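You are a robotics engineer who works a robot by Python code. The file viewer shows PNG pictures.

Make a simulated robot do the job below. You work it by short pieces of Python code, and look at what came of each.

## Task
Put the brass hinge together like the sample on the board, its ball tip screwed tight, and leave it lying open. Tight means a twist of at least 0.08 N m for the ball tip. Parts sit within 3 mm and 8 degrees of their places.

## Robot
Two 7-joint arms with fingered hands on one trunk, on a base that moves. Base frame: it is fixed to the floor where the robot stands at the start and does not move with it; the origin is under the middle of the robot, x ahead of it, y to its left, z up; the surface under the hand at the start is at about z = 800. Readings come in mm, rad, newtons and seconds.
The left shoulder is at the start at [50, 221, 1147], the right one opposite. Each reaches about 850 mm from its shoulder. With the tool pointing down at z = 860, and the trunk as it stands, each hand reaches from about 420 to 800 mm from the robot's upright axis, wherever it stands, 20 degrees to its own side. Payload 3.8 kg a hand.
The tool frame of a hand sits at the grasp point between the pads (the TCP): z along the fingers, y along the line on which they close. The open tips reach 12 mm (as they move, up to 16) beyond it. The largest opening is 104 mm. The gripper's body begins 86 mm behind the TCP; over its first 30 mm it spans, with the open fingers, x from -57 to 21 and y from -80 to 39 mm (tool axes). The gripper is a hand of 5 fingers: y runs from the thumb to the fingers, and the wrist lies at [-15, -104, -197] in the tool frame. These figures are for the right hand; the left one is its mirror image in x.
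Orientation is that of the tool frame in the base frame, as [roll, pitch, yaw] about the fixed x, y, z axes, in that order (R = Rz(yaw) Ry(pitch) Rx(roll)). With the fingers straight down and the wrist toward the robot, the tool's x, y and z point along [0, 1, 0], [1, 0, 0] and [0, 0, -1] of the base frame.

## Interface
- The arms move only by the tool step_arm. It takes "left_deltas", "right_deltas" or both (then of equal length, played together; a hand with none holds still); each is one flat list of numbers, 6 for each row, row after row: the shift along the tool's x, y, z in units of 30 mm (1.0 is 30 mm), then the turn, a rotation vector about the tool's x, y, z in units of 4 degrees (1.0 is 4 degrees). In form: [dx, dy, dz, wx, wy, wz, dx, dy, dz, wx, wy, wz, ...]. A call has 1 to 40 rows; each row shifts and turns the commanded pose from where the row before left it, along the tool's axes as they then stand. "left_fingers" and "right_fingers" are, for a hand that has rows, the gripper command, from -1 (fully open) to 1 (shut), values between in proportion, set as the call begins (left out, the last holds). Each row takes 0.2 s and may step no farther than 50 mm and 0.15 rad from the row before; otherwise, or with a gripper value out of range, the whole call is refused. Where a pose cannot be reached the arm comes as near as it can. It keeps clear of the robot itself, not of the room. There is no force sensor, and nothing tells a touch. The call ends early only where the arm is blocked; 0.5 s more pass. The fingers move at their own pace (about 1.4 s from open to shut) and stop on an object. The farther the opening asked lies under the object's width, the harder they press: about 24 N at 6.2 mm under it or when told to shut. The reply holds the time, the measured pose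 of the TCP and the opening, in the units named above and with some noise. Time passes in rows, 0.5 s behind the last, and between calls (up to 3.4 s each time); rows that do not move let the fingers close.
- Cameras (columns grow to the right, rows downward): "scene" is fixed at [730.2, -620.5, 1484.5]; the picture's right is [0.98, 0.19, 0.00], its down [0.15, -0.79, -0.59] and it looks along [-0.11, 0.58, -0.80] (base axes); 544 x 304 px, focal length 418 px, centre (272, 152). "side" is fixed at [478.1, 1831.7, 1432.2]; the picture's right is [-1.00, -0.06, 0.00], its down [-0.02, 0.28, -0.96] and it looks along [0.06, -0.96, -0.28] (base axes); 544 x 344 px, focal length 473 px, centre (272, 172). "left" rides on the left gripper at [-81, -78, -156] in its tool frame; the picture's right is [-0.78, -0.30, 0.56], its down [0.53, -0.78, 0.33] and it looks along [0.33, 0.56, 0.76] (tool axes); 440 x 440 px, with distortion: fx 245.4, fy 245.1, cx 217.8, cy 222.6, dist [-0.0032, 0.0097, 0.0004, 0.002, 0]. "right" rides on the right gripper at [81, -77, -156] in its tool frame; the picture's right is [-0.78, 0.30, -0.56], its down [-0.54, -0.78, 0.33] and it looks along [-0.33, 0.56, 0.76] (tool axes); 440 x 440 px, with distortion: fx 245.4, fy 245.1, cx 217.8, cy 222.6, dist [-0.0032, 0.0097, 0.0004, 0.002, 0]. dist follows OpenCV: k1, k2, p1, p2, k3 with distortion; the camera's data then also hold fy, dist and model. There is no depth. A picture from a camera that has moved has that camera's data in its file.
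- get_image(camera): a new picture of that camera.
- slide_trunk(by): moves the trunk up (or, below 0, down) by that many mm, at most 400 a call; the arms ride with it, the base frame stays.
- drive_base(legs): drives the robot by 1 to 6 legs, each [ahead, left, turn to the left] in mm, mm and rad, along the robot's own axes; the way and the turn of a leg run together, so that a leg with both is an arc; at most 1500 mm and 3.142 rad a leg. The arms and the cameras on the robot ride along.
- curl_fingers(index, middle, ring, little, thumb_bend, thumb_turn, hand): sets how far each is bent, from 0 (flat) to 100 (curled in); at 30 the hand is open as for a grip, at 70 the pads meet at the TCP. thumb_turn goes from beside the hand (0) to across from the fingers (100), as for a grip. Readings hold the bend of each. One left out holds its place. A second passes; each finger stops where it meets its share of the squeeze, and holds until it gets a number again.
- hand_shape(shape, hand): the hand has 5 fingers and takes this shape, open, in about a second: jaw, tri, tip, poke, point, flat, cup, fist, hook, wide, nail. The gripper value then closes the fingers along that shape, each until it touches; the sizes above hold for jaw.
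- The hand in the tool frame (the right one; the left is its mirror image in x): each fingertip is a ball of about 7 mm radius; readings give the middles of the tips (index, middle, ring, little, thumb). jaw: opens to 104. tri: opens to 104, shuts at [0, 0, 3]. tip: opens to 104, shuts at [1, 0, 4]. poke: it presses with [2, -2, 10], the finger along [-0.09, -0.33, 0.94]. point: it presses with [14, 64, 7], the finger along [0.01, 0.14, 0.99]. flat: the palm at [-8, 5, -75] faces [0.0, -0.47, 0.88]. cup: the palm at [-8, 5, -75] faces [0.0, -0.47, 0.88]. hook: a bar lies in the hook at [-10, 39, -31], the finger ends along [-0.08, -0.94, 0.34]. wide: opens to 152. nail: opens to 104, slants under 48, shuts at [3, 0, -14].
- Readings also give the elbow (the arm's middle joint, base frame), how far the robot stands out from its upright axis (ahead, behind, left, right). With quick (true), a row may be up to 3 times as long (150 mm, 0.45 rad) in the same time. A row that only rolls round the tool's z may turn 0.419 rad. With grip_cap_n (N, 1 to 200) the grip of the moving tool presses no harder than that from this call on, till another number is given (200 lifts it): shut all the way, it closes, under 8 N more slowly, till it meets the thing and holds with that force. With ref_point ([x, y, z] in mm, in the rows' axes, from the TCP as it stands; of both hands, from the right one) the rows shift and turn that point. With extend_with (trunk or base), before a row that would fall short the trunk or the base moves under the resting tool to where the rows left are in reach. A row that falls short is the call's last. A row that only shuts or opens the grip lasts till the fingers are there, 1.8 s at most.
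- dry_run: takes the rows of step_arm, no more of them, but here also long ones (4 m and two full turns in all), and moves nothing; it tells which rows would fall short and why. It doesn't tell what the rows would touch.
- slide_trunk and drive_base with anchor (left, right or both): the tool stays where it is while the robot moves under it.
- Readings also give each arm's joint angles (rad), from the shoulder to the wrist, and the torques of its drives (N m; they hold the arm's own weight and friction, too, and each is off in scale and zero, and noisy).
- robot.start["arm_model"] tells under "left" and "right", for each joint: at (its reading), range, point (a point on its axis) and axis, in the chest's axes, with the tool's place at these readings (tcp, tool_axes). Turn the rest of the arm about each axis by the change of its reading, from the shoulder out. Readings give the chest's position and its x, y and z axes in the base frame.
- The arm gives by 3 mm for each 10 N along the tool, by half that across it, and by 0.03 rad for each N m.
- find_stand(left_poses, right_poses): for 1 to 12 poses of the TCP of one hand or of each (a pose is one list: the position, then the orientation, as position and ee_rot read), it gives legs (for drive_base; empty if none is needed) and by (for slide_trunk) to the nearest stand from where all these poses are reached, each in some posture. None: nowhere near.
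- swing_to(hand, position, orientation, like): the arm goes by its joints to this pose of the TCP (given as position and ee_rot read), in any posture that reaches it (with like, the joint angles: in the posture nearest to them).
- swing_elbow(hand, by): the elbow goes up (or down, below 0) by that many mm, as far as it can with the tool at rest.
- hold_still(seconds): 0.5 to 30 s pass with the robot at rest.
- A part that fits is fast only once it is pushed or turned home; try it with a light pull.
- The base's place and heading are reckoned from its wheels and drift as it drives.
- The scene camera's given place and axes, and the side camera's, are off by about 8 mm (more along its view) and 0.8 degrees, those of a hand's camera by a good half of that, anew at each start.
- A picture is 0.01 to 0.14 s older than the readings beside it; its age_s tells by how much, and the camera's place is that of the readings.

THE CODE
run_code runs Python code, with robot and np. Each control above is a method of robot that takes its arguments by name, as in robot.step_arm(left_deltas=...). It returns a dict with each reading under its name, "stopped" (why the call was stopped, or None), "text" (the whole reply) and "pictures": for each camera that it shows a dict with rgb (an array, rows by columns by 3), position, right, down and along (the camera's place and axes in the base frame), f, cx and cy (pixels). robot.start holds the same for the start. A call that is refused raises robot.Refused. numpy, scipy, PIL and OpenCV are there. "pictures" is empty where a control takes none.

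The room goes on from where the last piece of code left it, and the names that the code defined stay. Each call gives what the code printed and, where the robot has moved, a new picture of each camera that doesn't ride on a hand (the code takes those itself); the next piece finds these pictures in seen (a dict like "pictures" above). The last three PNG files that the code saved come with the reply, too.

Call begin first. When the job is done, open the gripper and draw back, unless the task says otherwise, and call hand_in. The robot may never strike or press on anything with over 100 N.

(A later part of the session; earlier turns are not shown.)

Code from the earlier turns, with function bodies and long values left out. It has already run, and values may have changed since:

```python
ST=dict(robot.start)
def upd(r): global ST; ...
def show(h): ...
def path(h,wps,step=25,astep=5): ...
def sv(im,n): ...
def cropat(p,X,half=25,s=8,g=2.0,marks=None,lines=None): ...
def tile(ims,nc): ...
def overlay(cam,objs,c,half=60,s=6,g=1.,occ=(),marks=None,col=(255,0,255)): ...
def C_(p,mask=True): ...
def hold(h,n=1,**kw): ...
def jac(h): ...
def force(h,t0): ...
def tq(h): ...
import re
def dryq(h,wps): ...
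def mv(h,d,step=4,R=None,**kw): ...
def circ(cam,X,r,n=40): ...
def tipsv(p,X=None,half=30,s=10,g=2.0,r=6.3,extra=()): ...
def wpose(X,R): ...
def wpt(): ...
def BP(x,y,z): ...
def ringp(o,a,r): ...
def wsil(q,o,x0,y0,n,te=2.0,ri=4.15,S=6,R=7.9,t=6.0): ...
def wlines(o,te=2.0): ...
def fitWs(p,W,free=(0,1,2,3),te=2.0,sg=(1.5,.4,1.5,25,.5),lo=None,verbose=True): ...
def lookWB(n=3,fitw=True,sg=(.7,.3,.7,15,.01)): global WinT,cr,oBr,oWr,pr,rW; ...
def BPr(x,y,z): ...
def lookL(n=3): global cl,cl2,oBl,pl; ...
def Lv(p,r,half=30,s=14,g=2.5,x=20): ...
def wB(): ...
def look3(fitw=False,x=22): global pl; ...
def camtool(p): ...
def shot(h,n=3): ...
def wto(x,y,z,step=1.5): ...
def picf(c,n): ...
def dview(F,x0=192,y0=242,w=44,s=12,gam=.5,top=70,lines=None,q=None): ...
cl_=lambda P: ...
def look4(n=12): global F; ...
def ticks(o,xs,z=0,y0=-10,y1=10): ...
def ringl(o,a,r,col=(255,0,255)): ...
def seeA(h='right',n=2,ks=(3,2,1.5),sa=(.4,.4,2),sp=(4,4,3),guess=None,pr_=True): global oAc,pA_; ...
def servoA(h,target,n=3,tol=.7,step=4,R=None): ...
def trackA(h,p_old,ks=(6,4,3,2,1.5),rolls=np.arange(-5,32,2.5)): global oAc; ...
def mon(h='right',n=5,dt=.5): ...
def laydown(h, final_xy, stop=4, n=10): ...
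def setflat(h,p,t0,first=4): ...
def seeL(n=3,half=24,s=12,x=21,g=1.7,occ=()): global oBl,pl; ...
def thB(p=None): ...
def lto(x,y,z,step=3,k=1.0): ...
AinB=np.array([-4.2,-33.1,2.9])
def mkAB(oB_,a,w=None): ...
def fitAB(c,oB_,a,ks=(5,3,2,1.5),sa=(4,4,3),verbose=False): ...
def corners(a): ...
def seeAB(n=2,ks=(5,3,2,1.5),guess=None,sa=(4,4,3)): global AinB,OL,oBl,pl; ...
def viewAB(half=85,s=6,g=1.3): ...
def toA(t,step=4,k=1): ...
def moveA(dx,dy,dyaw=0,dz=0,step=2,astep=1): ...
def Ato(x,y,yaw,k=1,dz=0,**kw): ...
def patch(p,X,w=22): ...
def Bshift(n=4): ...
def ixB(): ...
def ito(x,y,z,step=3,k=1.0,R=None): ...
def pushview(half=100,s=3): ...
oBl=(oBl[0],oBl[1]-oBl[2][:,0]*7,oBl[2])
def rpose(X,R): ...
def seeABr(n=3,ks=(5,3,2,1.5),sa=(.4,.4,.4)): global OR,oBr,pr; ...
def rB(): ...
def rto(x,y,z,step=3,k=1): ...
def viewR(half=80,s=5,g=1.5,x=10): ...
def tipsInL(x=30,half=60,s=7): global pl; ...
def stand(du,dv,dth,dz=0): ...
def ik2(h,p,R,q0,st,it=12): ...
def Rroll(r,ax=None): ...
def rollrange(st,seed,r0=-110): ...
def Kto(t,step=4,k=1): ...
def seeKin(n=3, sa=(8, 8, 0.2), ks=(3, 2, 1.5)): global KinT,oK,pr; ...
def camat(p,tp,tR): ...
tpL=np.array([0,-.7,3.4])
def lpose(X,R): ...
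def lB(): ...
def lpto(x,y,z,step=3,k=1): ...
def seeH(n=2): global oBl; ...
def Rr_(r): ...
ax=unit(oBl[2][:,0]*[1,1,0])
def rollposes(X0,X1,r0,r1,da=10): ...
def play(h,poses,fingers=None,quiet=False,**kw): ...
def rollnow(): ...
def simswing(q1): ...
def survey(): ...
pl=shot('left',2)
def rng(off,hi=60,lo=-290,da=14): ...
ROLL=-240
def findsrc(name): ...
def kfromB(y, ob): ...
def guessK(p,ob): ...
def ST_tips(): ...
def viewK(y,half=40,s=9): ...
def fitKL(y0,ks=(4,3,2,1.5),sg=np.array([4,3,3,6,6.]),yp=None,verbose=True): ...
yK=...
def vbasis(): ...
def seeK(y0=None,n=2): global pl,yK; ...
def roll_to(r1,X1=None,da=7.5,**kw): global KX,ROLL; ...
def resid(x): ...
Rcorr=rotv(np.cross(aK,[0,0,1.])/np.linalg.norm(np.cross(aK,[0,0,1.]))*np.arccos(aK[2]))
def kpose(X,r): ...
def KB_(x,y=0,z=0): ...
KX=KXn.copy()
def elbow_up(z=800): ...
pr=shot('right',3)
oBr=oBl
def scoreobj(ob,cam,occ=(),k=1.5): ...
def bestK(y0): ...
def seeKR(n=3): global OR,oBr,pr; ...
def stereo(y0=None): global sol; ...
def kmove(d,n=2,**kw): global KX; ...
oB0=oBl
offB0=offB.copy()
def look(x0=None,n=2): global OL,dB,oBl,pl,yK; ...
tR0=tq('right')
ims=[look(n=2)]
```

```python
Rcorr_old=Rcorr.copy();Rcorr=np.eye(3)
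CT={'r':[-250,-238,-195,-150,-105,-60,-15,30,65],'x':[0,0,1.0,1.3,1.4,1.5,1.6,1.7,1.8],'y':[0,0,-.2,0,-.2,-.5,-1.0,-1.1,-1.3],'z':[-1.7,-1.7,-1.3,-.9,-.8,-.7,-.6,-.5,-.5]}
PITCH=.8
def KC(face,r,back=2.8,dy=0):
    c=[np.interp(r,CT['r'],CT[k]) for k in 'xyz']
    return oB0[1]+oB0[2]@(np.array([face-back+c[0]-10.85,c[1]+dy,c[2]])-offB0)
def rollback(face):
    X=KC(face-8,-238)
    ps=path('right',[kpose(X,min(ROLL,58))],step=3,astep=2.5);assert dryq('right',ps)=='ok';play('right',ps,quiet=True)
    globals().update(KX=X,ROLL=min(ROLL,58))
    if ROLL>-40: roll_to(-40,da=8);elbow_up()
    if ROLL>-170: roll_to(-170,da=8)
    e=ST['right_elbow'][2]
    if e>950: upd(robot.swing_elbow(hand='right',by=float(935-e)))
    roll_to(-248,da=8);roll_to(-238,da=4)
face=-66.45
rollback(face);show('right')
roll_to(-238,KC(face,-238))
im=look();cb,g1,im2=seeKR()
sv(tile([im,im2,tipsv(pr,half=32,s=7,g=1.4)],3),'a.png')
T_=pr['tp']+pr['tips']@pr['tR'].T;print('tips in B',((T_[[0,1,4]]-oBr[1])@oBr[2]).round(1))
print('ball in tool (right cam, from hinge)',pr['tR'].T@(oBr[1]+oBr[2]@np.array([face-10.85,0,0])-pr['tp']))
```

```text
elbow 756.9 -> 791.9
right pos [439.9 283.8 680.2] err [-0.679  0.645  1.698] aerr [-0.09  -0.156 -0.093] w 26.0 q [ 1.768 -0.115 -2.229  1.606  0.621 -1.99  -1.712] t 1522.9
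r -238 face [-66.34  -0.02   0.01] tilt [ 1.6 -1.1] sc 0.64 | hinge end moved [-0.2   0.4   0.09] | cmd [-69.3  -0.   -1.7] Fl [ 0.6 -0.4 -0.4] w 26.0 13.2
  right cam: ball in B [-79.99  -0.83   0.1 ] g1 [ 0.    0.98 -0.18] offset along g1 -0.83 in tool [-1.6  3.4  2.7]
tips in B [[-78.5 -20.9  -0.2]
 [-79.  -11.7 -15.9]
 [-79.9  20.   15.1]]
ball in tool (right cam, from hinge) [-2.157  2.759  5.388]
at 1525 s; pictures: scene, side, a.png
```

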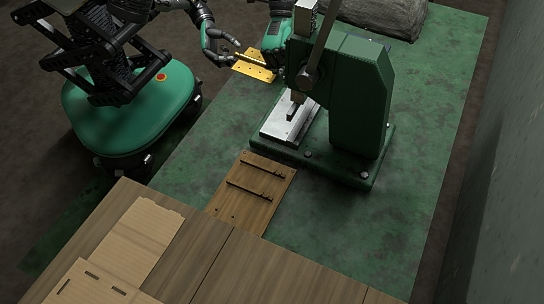

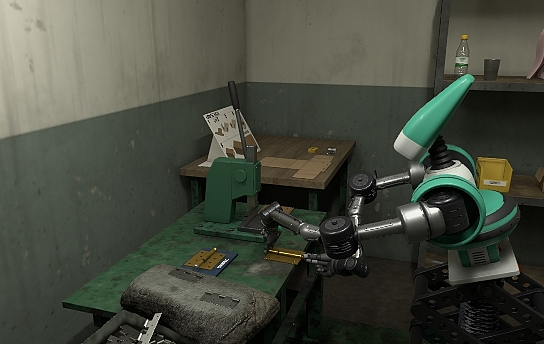

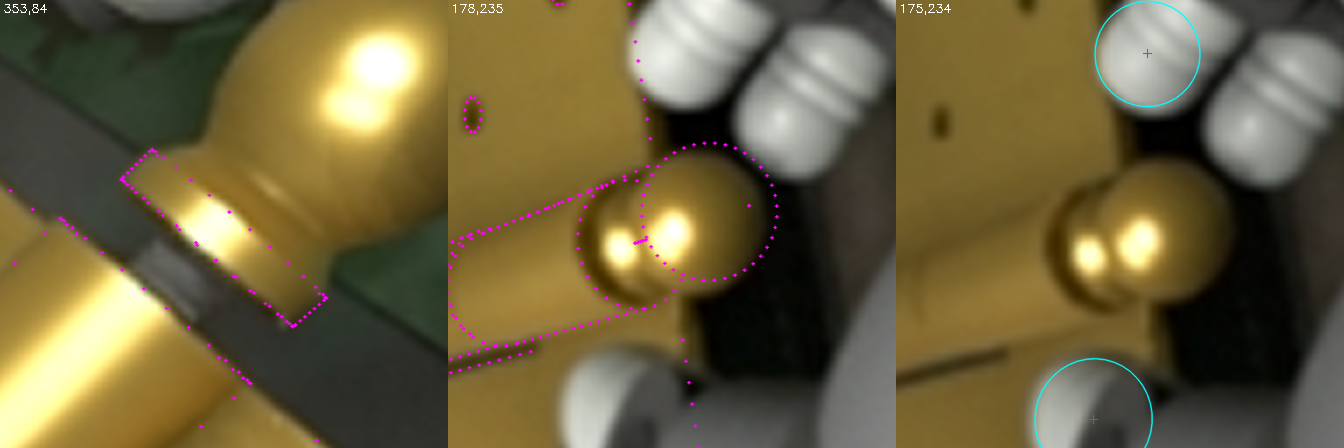

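```python
def grip(g=.93,cap=12):
    hold('right',3,fingers=0.69,grip_cap_n=8,quiet=True);hold('right',3,fingers=0.785,grip_cap_n=6,quiet=True);hold('right',4,fingers=g,grip_cap_n=cap,quiet=True)
    print('  grip w',ST['right_width'],np.array(ST['right_fingertips'])[[0,1,4]].tolist())
def turn(r1,face0,r0=-238,da=6,back=2.8):
    global KX,ROLL
    n=max(1,int(np.ceil(abs(r1-ROLL)/da)));rs=[ROLL+(r1-ROLL)*(i+1)/n for i in range(n)]
    Xs=[KC(min(face0+PITCH*(r-r0)/360,-62.8),r,back) for r in rs];ps=[kpose(X,r) for X,r in zip(Xs,rs)]
    d=dryq('right',ps);assert d=='ok',d
    play('right',ps,quiet=True);KX=Xs[-1];ROLL=r1
grip();ims=[look()]
for r1 in (-195,-150,-105,-60,-15,30,62):
    turn(r1,face);ims.append(look())
    if np.abs(dB).max()>2.5 or np.abs(yK[3:]).max()>7: break
sv(tile(ims,4),'a.png')
```

```text
grip w 8.4 [[8.2, 9.5, 3.6], [-9.7, 13.0, 4.4], [0.8, -10.8, 2.8]]
r -238 face [-65.98   0.11  -0.16] tilt [ 1.5 -0.7] sc 0.64 | hinge end moved [-0.25  0.59  0.05] | cmd [-69.3  -0.   -1.7] Fl [ 0.9 -0.  -0.2] w 9.0 13.2
r -195 face [-65.5   -0.32   0.32] tilt [ 1.5 -0.4] sc 0.69 | hinge end moved [-0.32  0.8   0.11] | cmd [-68.2  -0.2  -1.3] Fl [ 1.5 -0.1 -0.1] w 9.1 13.2
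r -150 face [-65.31  -0.38   0.37] tilt [ 1.3 -0.4] sc 0.68 | hinge end moved [-0.22  0.39  0.41] | cmd [-67.8  -0.   -0.9] Fl [ 2.4 -0.3 -0.5] w 9.4 13.2
r -105 face [-65.19  -0.54   0.29] tilt [ 1.4 -0.3] sc 0.73 | hinge end moved [-0.21 -0.83  0.45] | cmd [-67.6  -0.2  -0.8] Fl [ 2.9 -0.3 -0.4] w 8.2 13.2
r  -60 face [-65.15  -0.55   0.42] tilt [ 1.5 -0.4] sc 0.65 | hinge end moved [-0.18 -1.17  0.47] | cmd [-67.4  -0.5  -0.7] Fl [ 3.2 -0.3 -0.7] w 7.2 13.2
r  -15 face [-64.7    0.08  -0.13] tilt [ 1.1 -0.3] sc 0.65 | hinge end moved [-0.39 -0.47  0.52] | cmd [-67.2  -1.   -0.6] Fl [ 3.5  0.  -0.4] w 8.1 13.2
r   30 face [-64.39  -0.28   0.14] tilt [ 0.9 -0.6] sc 0.72 | hinge end moved [-0.5   0.03  0.45] | cmd [-67.   -1.1  -0.5] Fl [ 3.7 -0.3 -0.9] w 8.0 13.2
r   62 face [-64.12   0.11  -0.08] tilt [ 0.8 -0.5] sc 0.69 | hinge end moved [-0.53  0.16  0.41] | cmd [-66.8  -1.3  -0.5] Fl [ 4.  -0.4 -1.1] w 6.9 13.2
at 1546 s; pictures: scene, side, a.png
```

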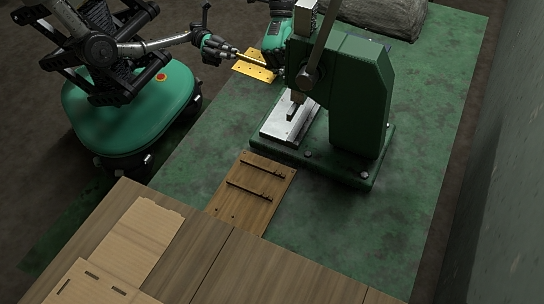

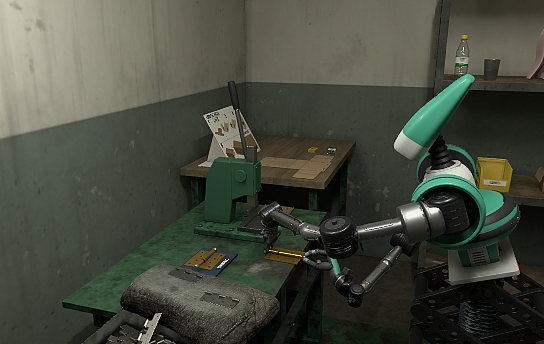

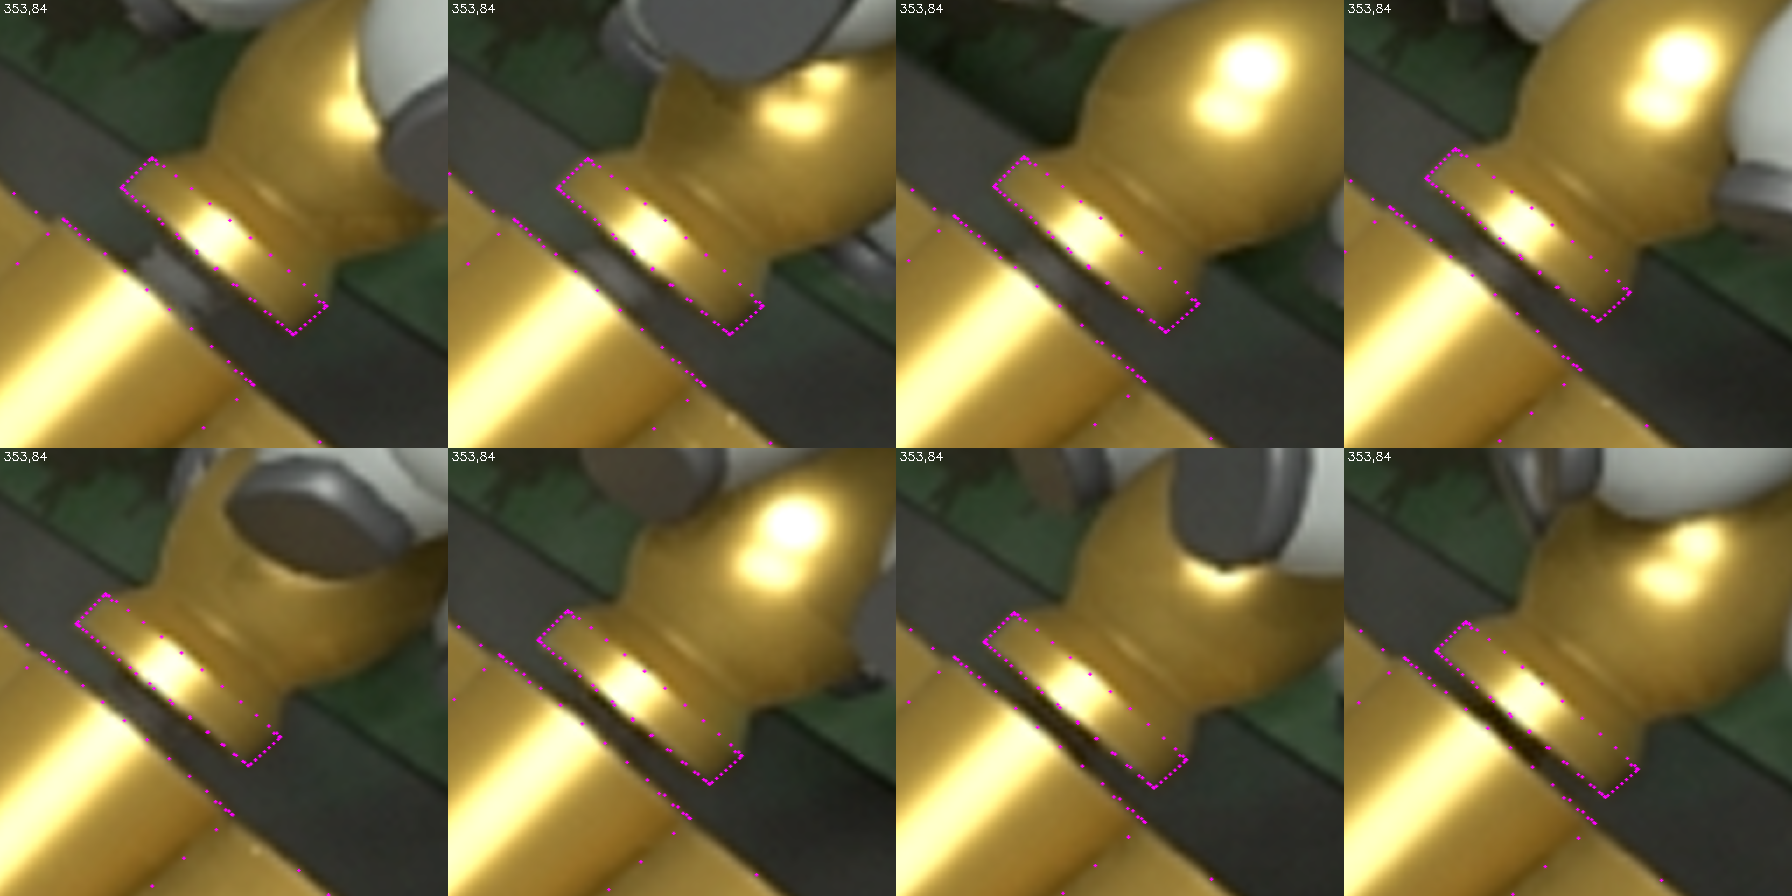

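```python
def release():
    kmove([-.8,0,0]);hold('right',4,fingers=0.72,grip_cap_n=12,quiet=True);hold('right',3,fingers=0.45,quiet=True);kmove([-8,0,0],n=3)
release();im=look(n=4)
def headview(): return overlay(C_(pl,False),list(OL),oBl[1]+oBl[2]@np.array([64,0,0]),20,11,2.2)
sv(tile([im,headview(),cropat(pl,oBl[1]+oBl[2]@np.array([64,0,0]),20,11,2.2)],3),'a.png')
```

```text
r   62 face [-62.81   0.03  -0.02] tilt [ 0.6 -0.2] sc 0.72 | hinge end moved [-0.34  0.04  0.45] | cmd [-75.6  -1.2  -0.5] Fl [ 3.  -0.1 -0.6] w 27.6 13.2
at 1551 s; pictures: scene, side, a.png
```

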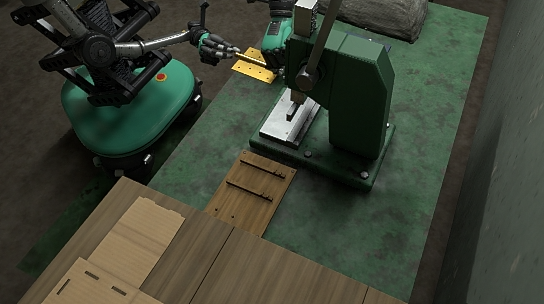

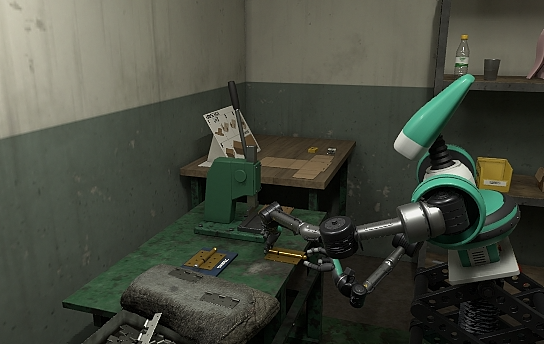

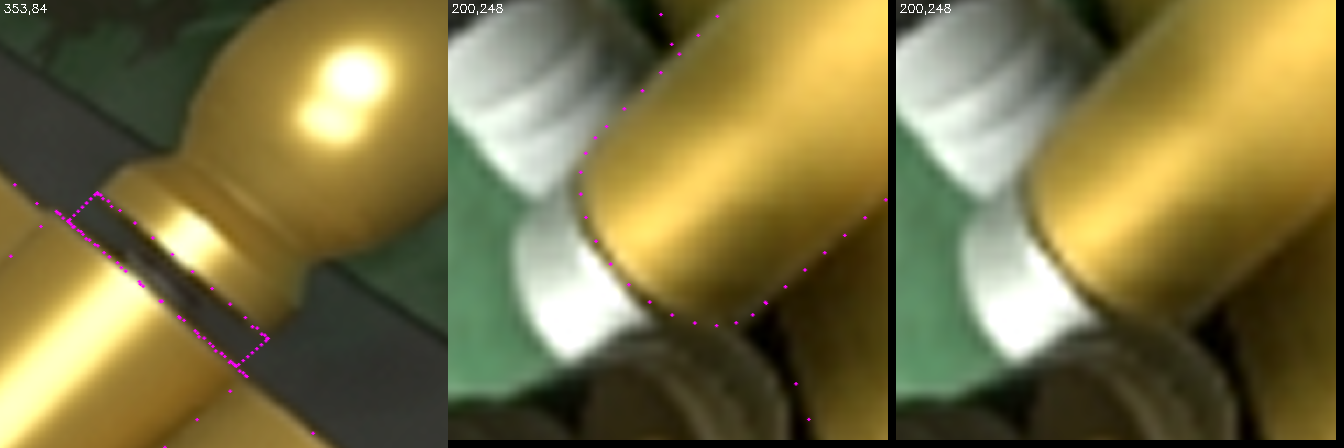

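```python
mKL0=[('cyl',-2.1,0,7.0,'s01',7)];mKL=mKL0+[('sph',-10.85,7.85)]
im0=look(-64.7)
mv('left',-ax*1.3,step=.7);im1=look(-65.2);h1=cropat(pl,oBl[1]+oBl[2]@np.array([64,0,0]),20,11,2.2)
sv(tile([im0,im1,h1],3),'a.png')
```

```text
r   62 face [-64.8   -0.09  -0.14] tilt [-0.4  0.3] sc 0.52 | hinge end moved [-0.34  0.05  0.45] | cmd [-75.6  -1.2  -0.5] Fl [ 2.8  0.  -0.4] w 27.6 13.2
r   62 face [-64.98  -0.24  -0.18] tilt [0.3 0. ] sc 0.51 | hinge end moved [-0.18  0.05  0.51] | cmd [-75.6  -1.2  -0.5] Fl [ 3.4 -0.3  0.1] w 27.6 13.2
at 1553 s; pictures: scene, side, a.png
```

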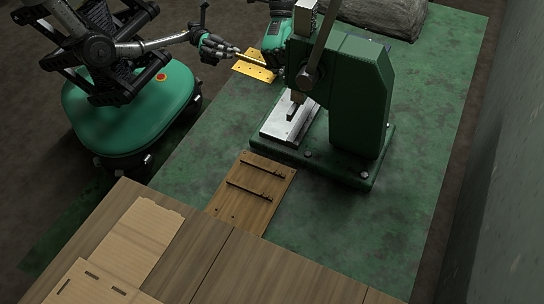

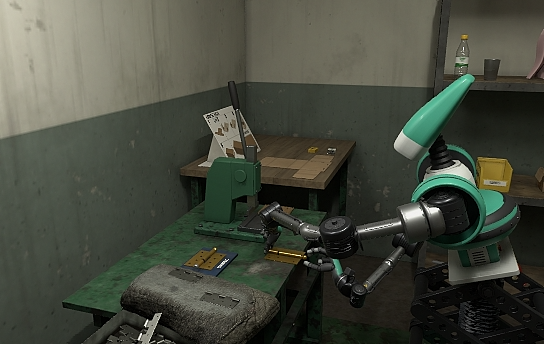

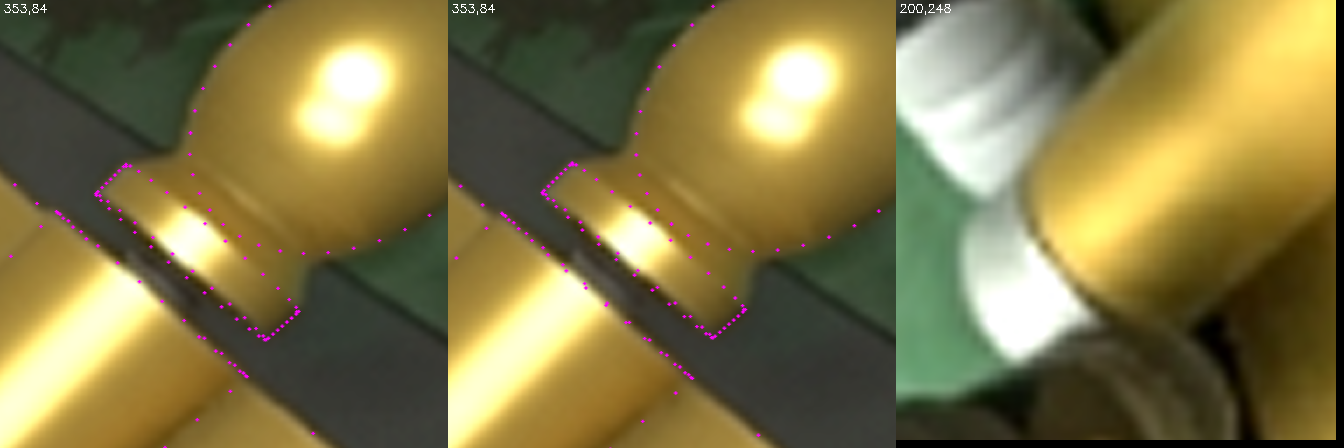

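```python
CT['y']=[-.3,-.3,-.6,-.2,.6,.6,-.5,-1.0,-1.3];CT['x']=[0,0,.6,.8,.8,.8,.7,.6,.6]
def stroke(face,back=2.3,stops=(-150,-60,30,62),g=.93,cap=12):
    rollback(face);roll_to(-238,KC(face,-238,back));ims=[look(face)]
    grip(g,cap);ims.append(look())
    for r1 in stops:
        turn(r1,face,back=back);ims.append(look())
        if np.abs(dB).max()>2.5 or np.abs(yK[3:]).max()>7: print('check!');break
    return ims
face=-65.0
ims=stroke(face)
release();ims.append(look(n=3));ims.append(cropat(pl,oBl[1]+oBl[2]@np.array([64,0,0]),20,11,2.2))
sv(tile(ims,4),'a.png')
```

```text
elbow 756.4 -> 794.9
r -238 face [-65.59  -0.1    0.05] tilt [ 1.1 -0.6] sc 0.51 | hinge end moved [ 0.25 -0.02  0.4 ] | cmd [-67.3  -0.3  -1.7] Fl [2.1 0.2 0.2] w 27.6 13.4
  grip w 9.5 [[8.0, 11.1, 4.8], [-9.1, 11.6, 4.8], [0.4, -9.2, 1.9]]
r -238 face [-65.15   0.08  -0.12] tilt [ 0.9 -0.5] sc 0.49 | hinge end moved [0.23 0.56 0.31] | cmd [-67.3  -0.3  -1.7] Fl [ 2.5 -0.1 -0.2] w 9.6 13.3
r -150 face [-64.62  -0.53   0.22] tilt [ 0.9 -0.1] sc 0.46 | hinge end moved [0.18 0.29 0.35] | cmd [-66.3  -0.2  -0.9] Fl [ 2.7 -0.2 -0.1] w 8.5 13.3
r  -60 face [-64.28  -0.12   0.  ] tilt [ 0.8 -0. ] sc 0.48 | hinge end moved [0.14 0.65 0.36] | cmd [-66.1   0.6  -0.7] Fl [ 2.9 -0.1 -0.1] w 8.6 13.3
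r   30 face [-64.07  -0.29   0.02] tilt [ 0.6 -0.2] sc 0.52 | hinge end moved [0.15 0.49 0.38] | cmd [-66.1  -1.   -0.5] Fl [3.  0.1 0. ] w 10.5 13.3
r   62 face [-63.99  -0.33   0.12] tilt [0.6 0.1] sc 0.46 | hinge end moved [0.14 0.54 0.31] | cmd [-66.   -1.3  -0.5] Fl [ 2.9 -0.1 -0.1] w 10.6 13.3
r   62 face [-64.31  -0.26  -0.09] tilt [ 0.2 -0.2] sc 0.57 | hinge end moved [0.2  0.5  0.32] | cmd [-74.8  -1.2  -0.5] Fl [ 2.6 -0.3 -0.4] w 29.2 13.3
at 1589 s; pictures: scene, side, a.png
```

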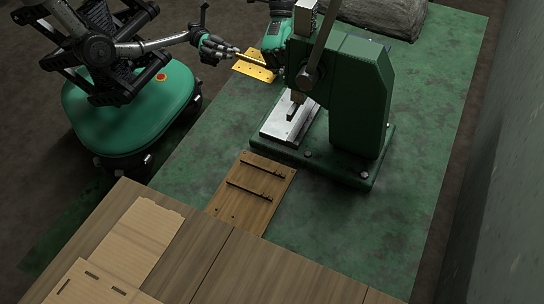

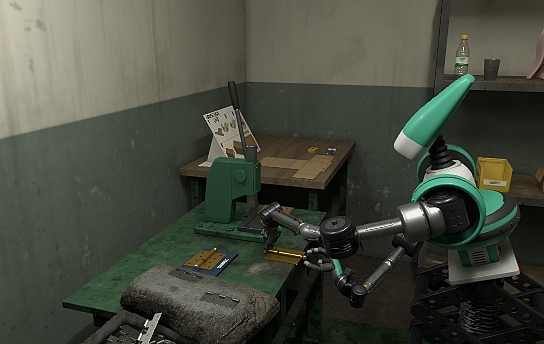

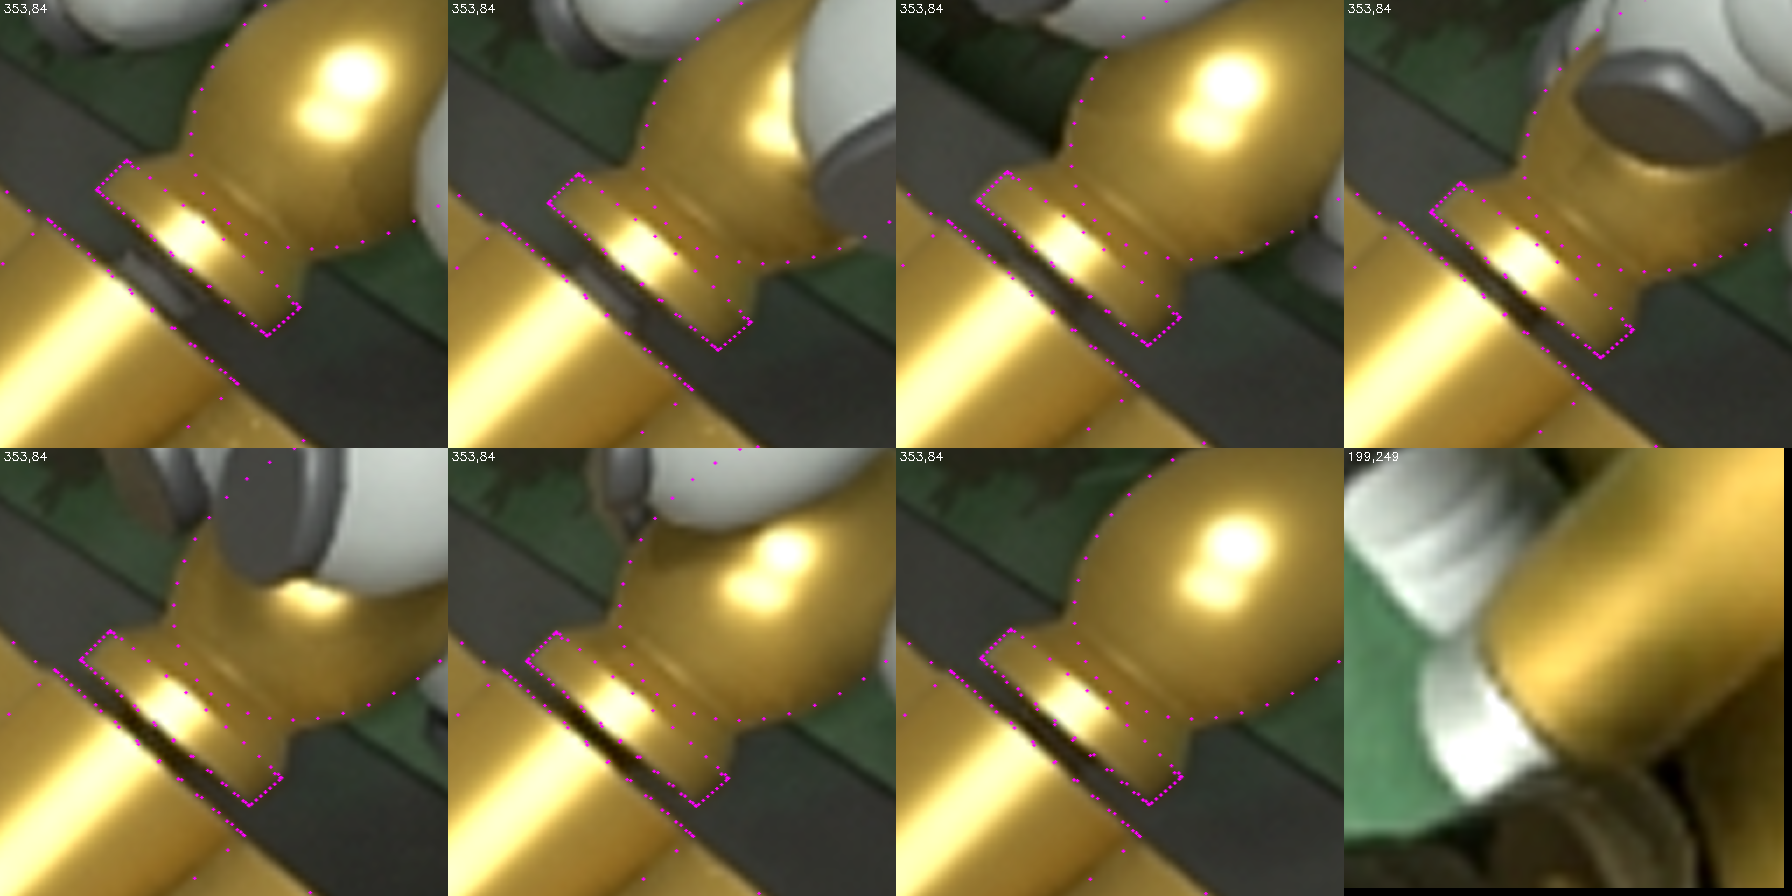

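```python
TL=[]
def logT(tag,n=3):
    a=[];b=[];c=[]
    for i in range(n):
        upd(robot.hold_still(seconds=.5));a.append(tq('right'));b.append(tq('left'));c.append(np.array(ST['right_fingertips'])[[0,1,4]])
    e=dict(tag=tag,r=ROLL,tr=np.mean(a,0),tl=np.mean(b,0),q=np.array(ST['right_joint angles']),tips=np.mean(c,0),ltips=np.array(ST['left_fingertips'])[[0,4]],J=jac('right'),sd=np.std(a,0))
    TL.append(e);print('      tr',e['tr'].round(3),'tl',e['tl'][4:].round(3),'tips',e['tips'][:,:2].round(1).tolist(),'ltips',e['ltips'].tolist())
def stroke(face,tag,back=2.3,stops=(-195,-150,-105,-60,-15,30,62),g=.93,cap=12):
    rollback(face);roll_to(-238,KC(face,-238,back));ims=[look(face)];logT(tag+'open')
    grip(g,cap);look();logT(tag)
    for r1 in stops:
        turn(r1,face,back=back);ims.append(look());logT(tag)
        if np.abs(dB).max()>2.5 or np.abs(yK[3:]).max()>7: print('check!');break
    return ims
face=-64.6
ims=stroke(face,'s4',back=2.5)
release();im=look(n=3);ims[0]=im
sv(tile(ims,4),'a.png');print(TL[-1]['sd'])
```

```text
elbow 760.6 -> 795.1
r -238 face [-64.66  -0.1    0.03] tilt [ 0.6 -0.5] sc 0.47 | hinge end moved [0.39 0.48 0.25] | cmd [-67.1  -0.3  -1.7] Fl [1.9 0.1 0.1] w 29.2 13.4
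      tr [12.807 -2.06   5.373  0.247 -0.557 -0.853 -0.093] tl [ 0.163 -0.257  0.14 ] tips [[8.1, 21.6], [-7.4, 20.9], [0.5, -22.1]] ltips [[-0.7, 12.0, 3.0], [-0.5, -14.2, 3.3]]
  grip w 13.2 [[7.4, 10.7, 3.4], [-9.2, 11.5, 3.1], [1.0, -8.9, 0.6]]
r -238 face [-64.48   0.08  -0.02] tilt [ 0.6 -0.4] sc 0.49 | hinge end moved [0.38 0.76 0.26] | cmd [-67.1  -0.3  -1.7] Fl [1.9 0.3 0.1] w 13.2 13.4
      tr [13.433 -1.737  5.517 -0.16  -0.747 -0.863 -0.087] tl [ 0.187 -0.27   0.103] tips [[8.1, 10.4], [-9.1, 11.1], [0.5, -8.6]] ltips [[-0.7, 12.0, 3.0], [-0.5, -14.2, 3.3]]
r -195 face [-63.68  -0.62   0.33] tilt [0.5 0.2] sc 0.50 | hinge end moved [0.31 0.49 0.27] | cmd [-66.4  -0.6  -1.3] Fl [ 2.4 -0.2 -0.1] w 8.5 13.3
      tr [14.187 -0.527  7.013  0.703 -1.18  -0.703 -0.053] tl [ 0.2   -0.357  0.167] tips [[8.9, 9.8], [-8.7, 11.6], [0.7, -8.5]] ltips [[-0.7, 12.0, 3.0], [0.2, -14.3, 3.4]]
r -150 face [-63.87  -0.26   0.29] tilt [ 0.8 -0.1] sc 0.49 | hinge end moved [ 0.43 -1.28  0.49] | cmd [-66.1  -0.2  -0.9] Fl [ 2.6  0.  -0.3] w 10.0 13.3
      tr [12.717 -0.087  7.3    2.137 -1.147 -0.287 -0.04 ] tl [ 0.223 -0.37   0.15 ] tips [[8.9, 9.8], [-8.7, 11.6], [1.0, -8.5]] ltips [[-0.7, 12.0, 3.0], [-1.0, -12.9, 2.6]]
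r -105 face [-63.28   0.07   0.07] tilt [-2.4  1.7] sc 0.46 | hinge end moved [ 0.42 -1.05  0.65] | cmd [-66.    0.6  -0.8] Fl [ 3.2 -0.1 -0.5] w 10.1 13.3
      tr [10.04   1.027  6.     3.177 -0.403 -0.45   0.073] tl [ 0.28  -0.417  0.173] tips [[8.9, 9.8], [-8.7, 11.6], [1.0, -8.5]] ltips [[-0.7, 12.0, 3.0], [-1.0, -12.9, 2.6]]
r  -60 face [-63.41  -0.07  -0.04] tilt [ 0.1 -0.4] sc 0.54 | hinge end moved [ 0.35 -0.48  0.5 ] | cmd [-65.9   0.6  -0.7] Fl [ 2.7  0.  -0.1] w 6.3 12.0
      tr [ 9.69   0.387  5.537  3.43  -0.017 -0.493  0.067] tl [ 0.323 -0.47   0.26 ] tips [[8.0, 6.1], [-8.6, 11.7], [1.7, -7.3]] ltips [[-0.2, 11.5, 3.4], [0.2, -12.6, 3.0]]
r  -15 face [-62.71  -0.1   -0.03] tilt [0.1 0.2] sc 0.43 | hinge end moved [ 0.28 -0.69  0.47] | cmd [-65.9  -0.5  -0.6] Fl [ 3.7  0.2 -0.3] w 7.4 11.9
      tr [ 9.617 -1.317  4.593  3.6    0.013 -0.04  -0.02 ] tl [ 0.393 -0.617  0.247] tips [[7.9, 6.5], [-8.8, 13.1], [1.3, -4.4]] ltips [[-0.2, 11.5, 3.4], [0.4, -13.0, 3.2]]
r   30 face [-62.71  -0.06   0.01] tilt [ 0.  -0.2] sc 0.47 | hinge end moved [ 0.16 -1.03  0.46] | cmd [-65.9  -1.   -0.5] Fl [ 4.9 -0.8 -0.4] w 5.7 12.0
      tr [10.08  -3.6    4.073  4.183 -0.327  0.047 -0.117] tl [ 0.413 -0.813  0.23 ] tips [[7.9, 7.4], [-8.8, 12.5], [1.3, -5.5]] ltips [[-0.2, 11.5, 3.4], [0.4, -13.0, 3.2]]
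r   62 face [-62.64  -0.14   0.04] tilt [0.2 0.4] sc 0.41 | hinge end moved [ 0.19 -0.99  0.56] | cmd [-65.8  -1.3  -0.5] Fl [ 5.2 -0.8 -0.7] w 6.3 12.0
      tr [ 8.877 -4.807  2.893  4.43  -0.187  0.5   -0.22 ] tl [ 0.45 -0.86  0.26] tips [[8.2, 8.0], [-7.9, 12.6], [1.0, -4.8]] ltips [[-0.2, 11.5, 3.4], [0.4, -13.0, 3.2]]
r   62 face [-63.55  -0.24  -0.21] tilt [0.3 0.1] sc 0.54 | hinge end moved [ 0.56 -0.95  0.5 ] | cmd [-74.6  -1.3  -0.4] Fl [ 2.8 -0.1  0.4] w 27.2 12.0
[0.038 0.041 0.024 0.016 0.005 0.    0.008]
at 1645 s; pictures: scene, side, a.png
```

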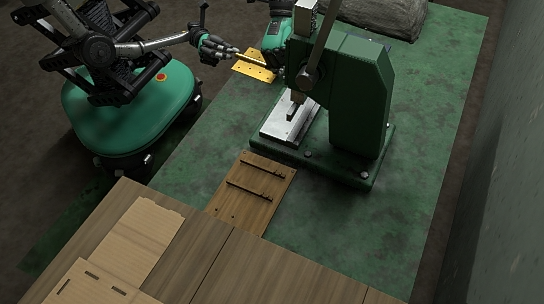

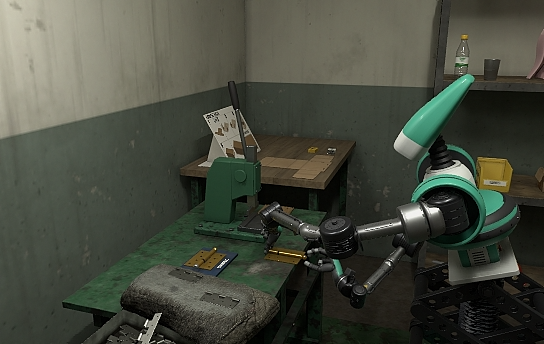

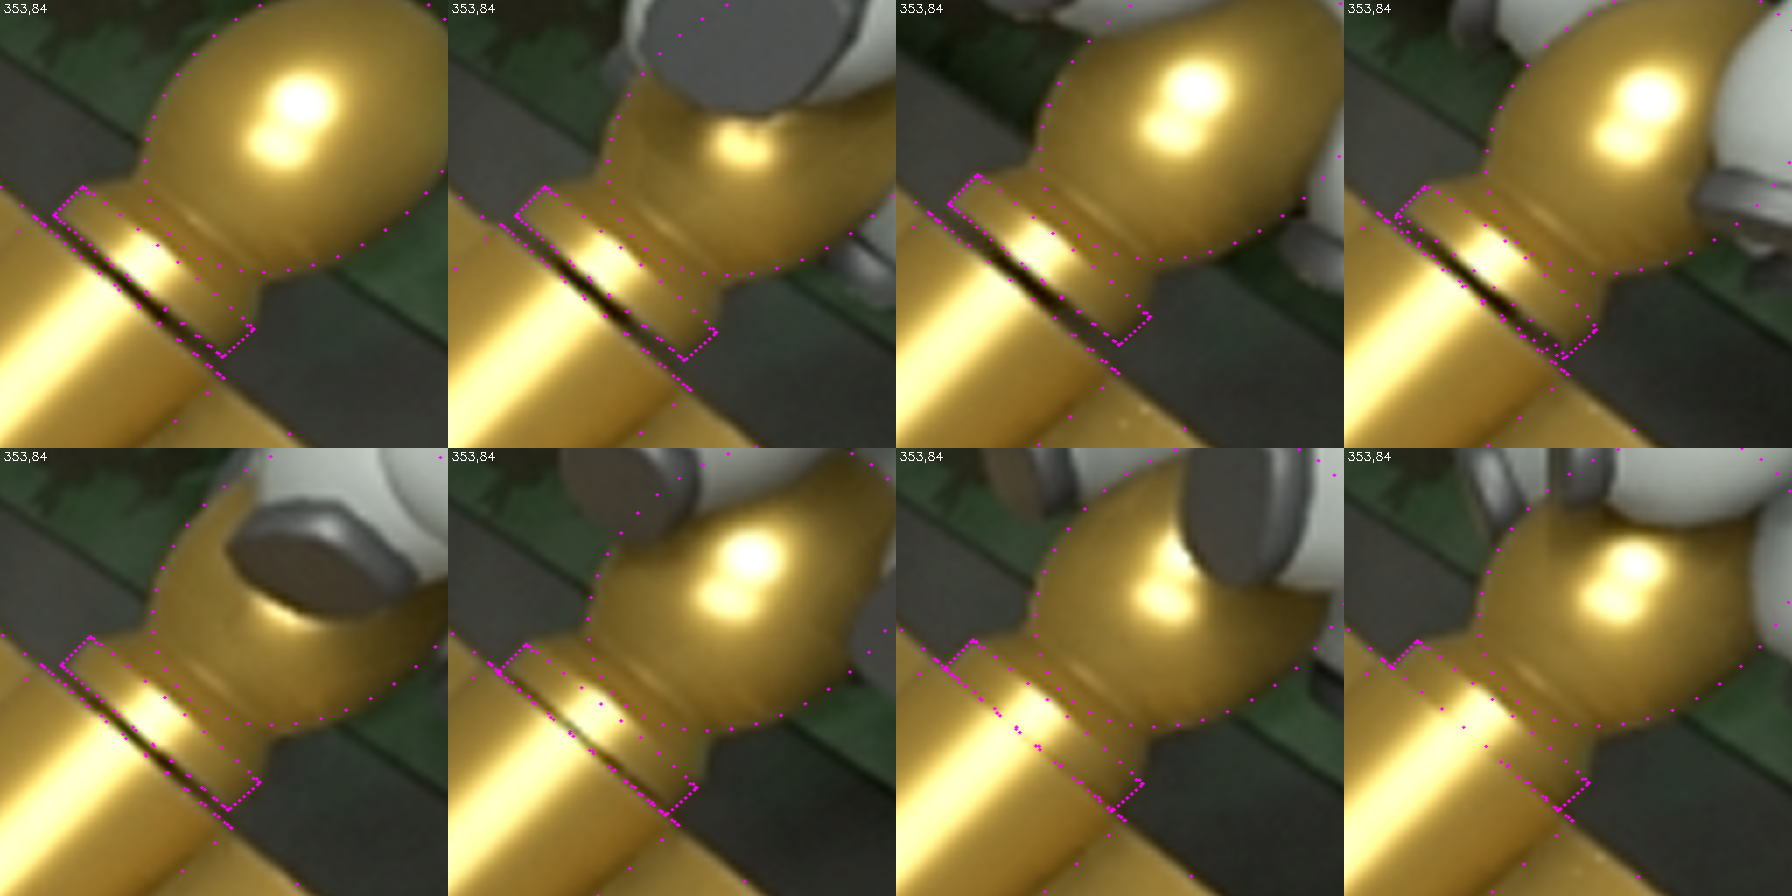

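```python
im=look(n=4)
c=oBl[1]+oBl[2]@np.array([66,0,0])
sv(tile([cropat(pl,c,45,10,2.4),cropat(pl,c,22,20,2.4)],2),'a.png')
T_=pl['tp']+pl['tips']@pl['tR'].T;print(((T_[[0,4]]-oBl[1])@oBl[2]).round(1),ST['left_width'],ST['left_bend']);show('left')
import linecache
ks_=sorted([k for k in linecache.cache if k.startswith('code')],key=lambda s:int(re.sub(r'\D','',s) or 0))
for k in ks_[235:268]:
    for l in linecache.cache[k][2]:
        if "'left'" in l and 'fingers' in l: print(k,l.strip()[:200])
```

```text
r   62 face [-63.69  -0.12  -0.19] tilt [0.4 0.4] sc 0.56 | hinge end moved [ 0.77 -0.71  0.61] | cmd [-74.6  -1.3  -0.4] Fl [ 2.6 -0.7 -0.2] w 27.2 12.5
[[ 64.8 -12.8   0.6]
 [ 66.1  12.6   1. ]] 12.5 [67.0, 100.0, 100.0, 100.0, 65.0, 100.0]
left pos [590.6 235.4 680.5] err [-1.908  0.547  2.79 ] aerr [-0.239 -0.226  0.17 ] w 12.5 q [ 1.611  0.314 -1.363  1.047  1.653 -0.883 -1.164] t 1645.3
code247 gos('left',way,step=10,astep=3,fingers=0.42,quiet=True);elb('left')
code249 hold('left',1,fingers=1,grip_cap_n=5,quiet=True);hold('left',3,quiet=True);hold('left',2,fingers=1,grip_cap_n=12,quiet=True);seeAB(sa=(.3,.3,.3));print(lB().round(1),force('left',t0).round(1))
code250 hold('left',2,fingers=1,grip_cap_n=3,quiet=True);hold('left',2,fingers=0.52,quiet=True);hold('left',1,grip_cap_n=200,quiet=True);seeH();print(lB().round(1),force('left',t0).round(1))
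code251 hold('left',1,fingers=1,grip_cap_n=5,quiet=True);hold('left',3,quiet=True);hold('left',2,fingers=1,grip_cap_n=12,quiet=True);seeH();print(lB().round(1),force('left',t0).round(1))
at 1645 s; pictures: scene, side, a.png
```

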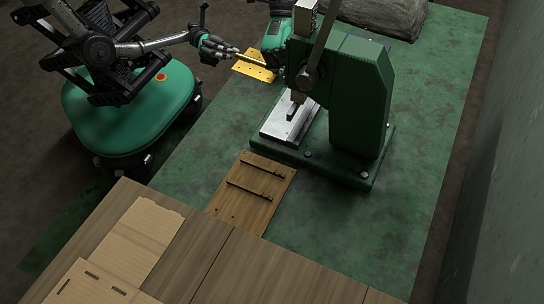

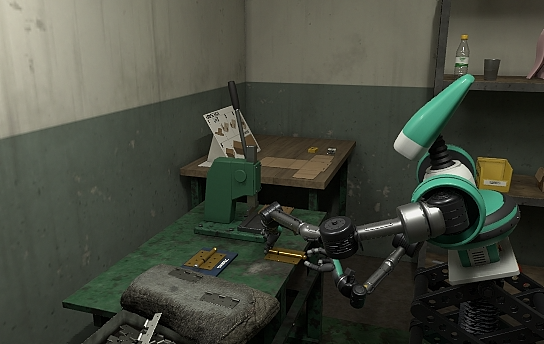

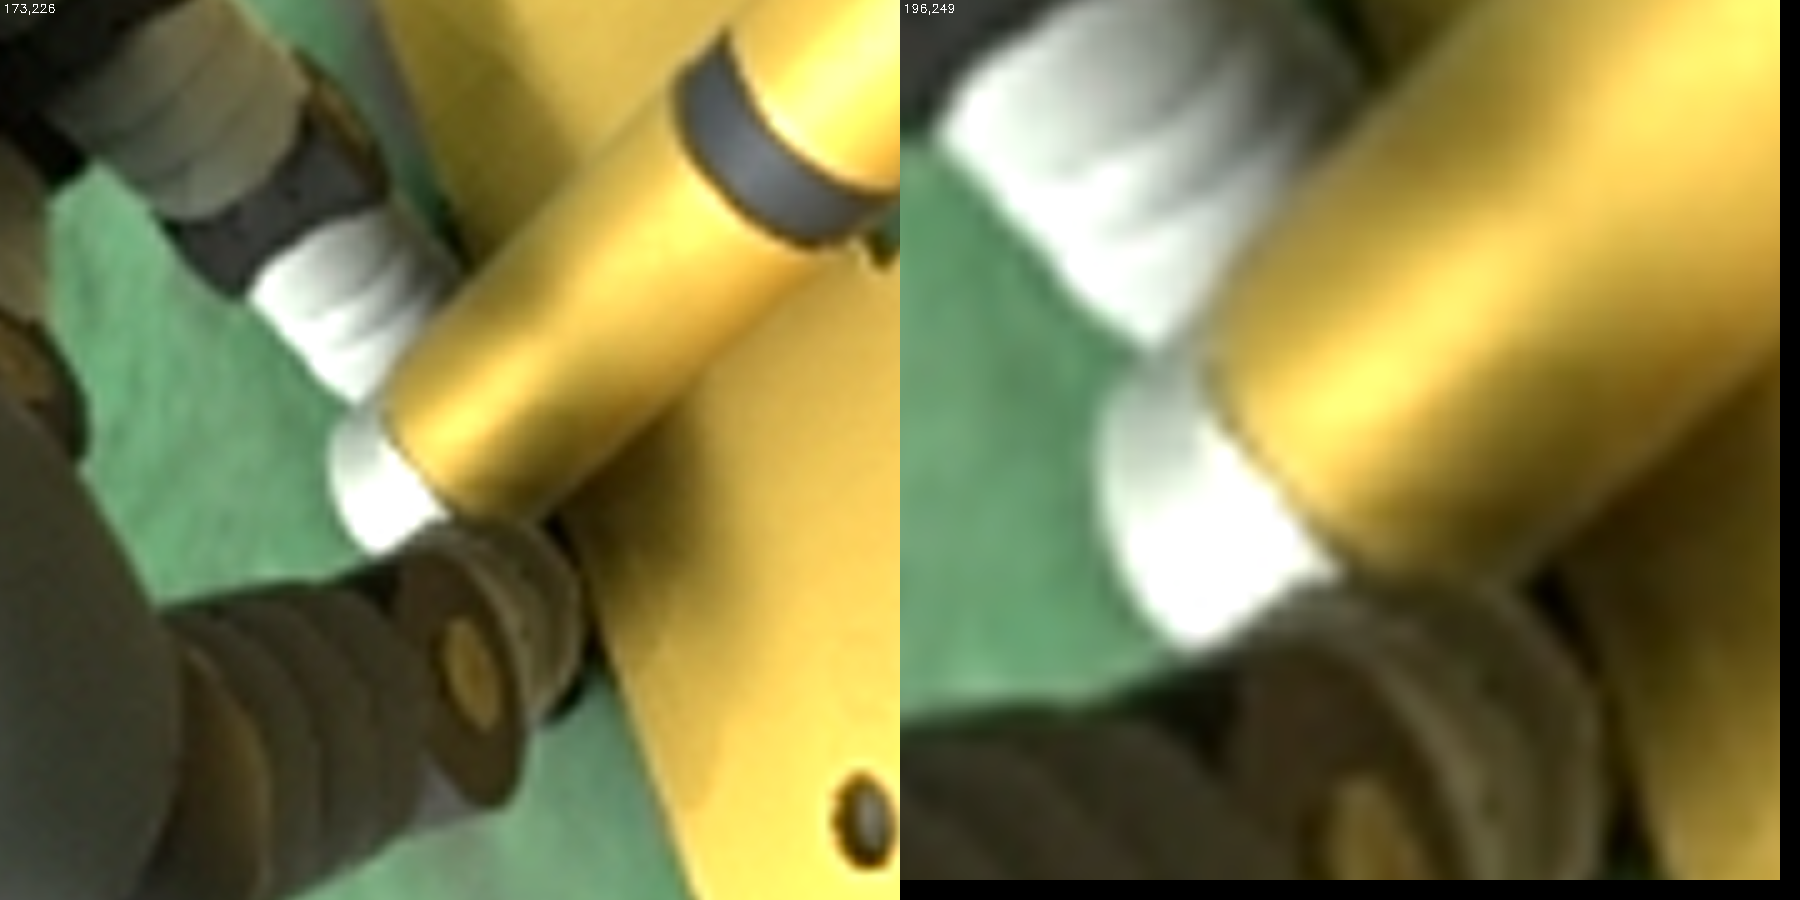

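```python
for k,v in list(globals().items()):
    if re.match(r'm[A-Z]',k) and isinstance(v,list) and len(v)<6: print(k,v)
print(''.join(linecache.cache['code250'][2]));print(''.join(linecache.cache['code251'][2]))
a=[]
for i in range(3):
    p_=shot('left',1);o_,_,_=fitAB(C_(p_,True),oBl,AinB,ks=(5,3,2,1.5),sa=(.3,.3,.3));T_=p_['tp']+p_['tips']@p_['tR'].T;print(((T_[[0,4]]-o_[0][1])@o_[0][2]).round(1),((p_['tp']+p_['tR']@tpL-o_[0][1])@o_[0][2]).round(1))
print(tpL)
```

```text
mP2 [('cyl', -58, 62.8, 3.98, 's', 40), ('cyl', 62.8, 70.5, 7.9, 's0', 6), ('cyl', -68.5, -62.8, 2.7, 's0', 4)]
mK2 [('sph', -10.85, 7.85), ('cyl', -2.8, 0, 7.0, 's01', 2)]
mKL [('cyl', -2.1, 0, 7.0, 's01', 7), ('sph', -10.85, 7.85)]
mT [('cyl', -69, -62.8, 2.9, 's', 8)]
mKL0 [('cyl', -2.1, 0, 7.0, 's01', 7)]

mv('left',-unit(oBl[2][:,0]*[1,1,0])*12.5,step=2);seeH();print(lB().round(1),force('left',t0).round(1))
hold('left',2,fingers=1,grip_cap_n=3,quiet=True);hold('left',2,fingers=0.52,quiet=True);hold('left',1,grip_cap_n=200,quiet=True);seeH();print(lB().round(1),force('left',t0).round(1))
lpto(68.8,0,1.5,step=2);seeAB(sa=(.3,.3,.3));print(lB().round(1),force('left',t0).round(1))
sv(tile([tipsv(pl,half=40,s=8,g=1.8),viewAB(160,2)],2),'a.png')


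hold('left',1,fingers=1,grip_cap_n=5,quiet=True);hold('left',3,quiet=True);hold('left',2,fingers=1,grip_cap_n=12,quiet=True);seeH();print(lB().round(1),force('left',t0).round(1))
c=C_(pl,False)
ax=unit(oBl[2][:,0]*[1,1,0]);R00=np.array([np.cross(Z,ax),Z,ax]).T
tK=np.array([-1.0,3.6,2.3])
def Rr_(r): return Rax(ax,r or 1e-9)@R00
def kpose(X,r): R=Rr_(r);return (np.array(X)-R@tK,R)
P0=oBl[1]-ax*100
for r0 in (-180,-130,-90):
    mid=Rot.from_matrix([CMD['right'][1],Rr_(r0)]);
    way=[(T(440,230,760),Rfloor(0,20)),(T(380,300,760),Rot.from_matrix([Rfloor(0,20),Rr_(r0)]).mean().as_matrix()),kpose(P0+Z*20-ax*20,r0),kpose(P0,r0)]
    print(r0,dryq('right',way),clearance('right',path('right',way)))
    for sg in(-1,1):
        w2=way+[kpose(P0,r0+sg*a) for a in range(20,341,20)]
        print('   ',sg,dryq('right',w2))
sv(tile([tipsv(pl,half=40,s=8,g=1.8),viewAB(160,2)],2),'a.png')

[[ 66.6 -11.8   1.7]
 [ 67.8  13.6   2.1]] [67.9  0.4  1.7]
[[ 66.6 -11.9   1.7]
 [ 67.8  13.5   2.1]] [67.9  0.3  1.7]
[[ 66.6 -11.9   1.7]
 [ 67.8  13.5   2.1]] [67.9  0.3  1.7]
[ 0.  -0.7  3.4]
at 1647 s; pictures: scene, side
```

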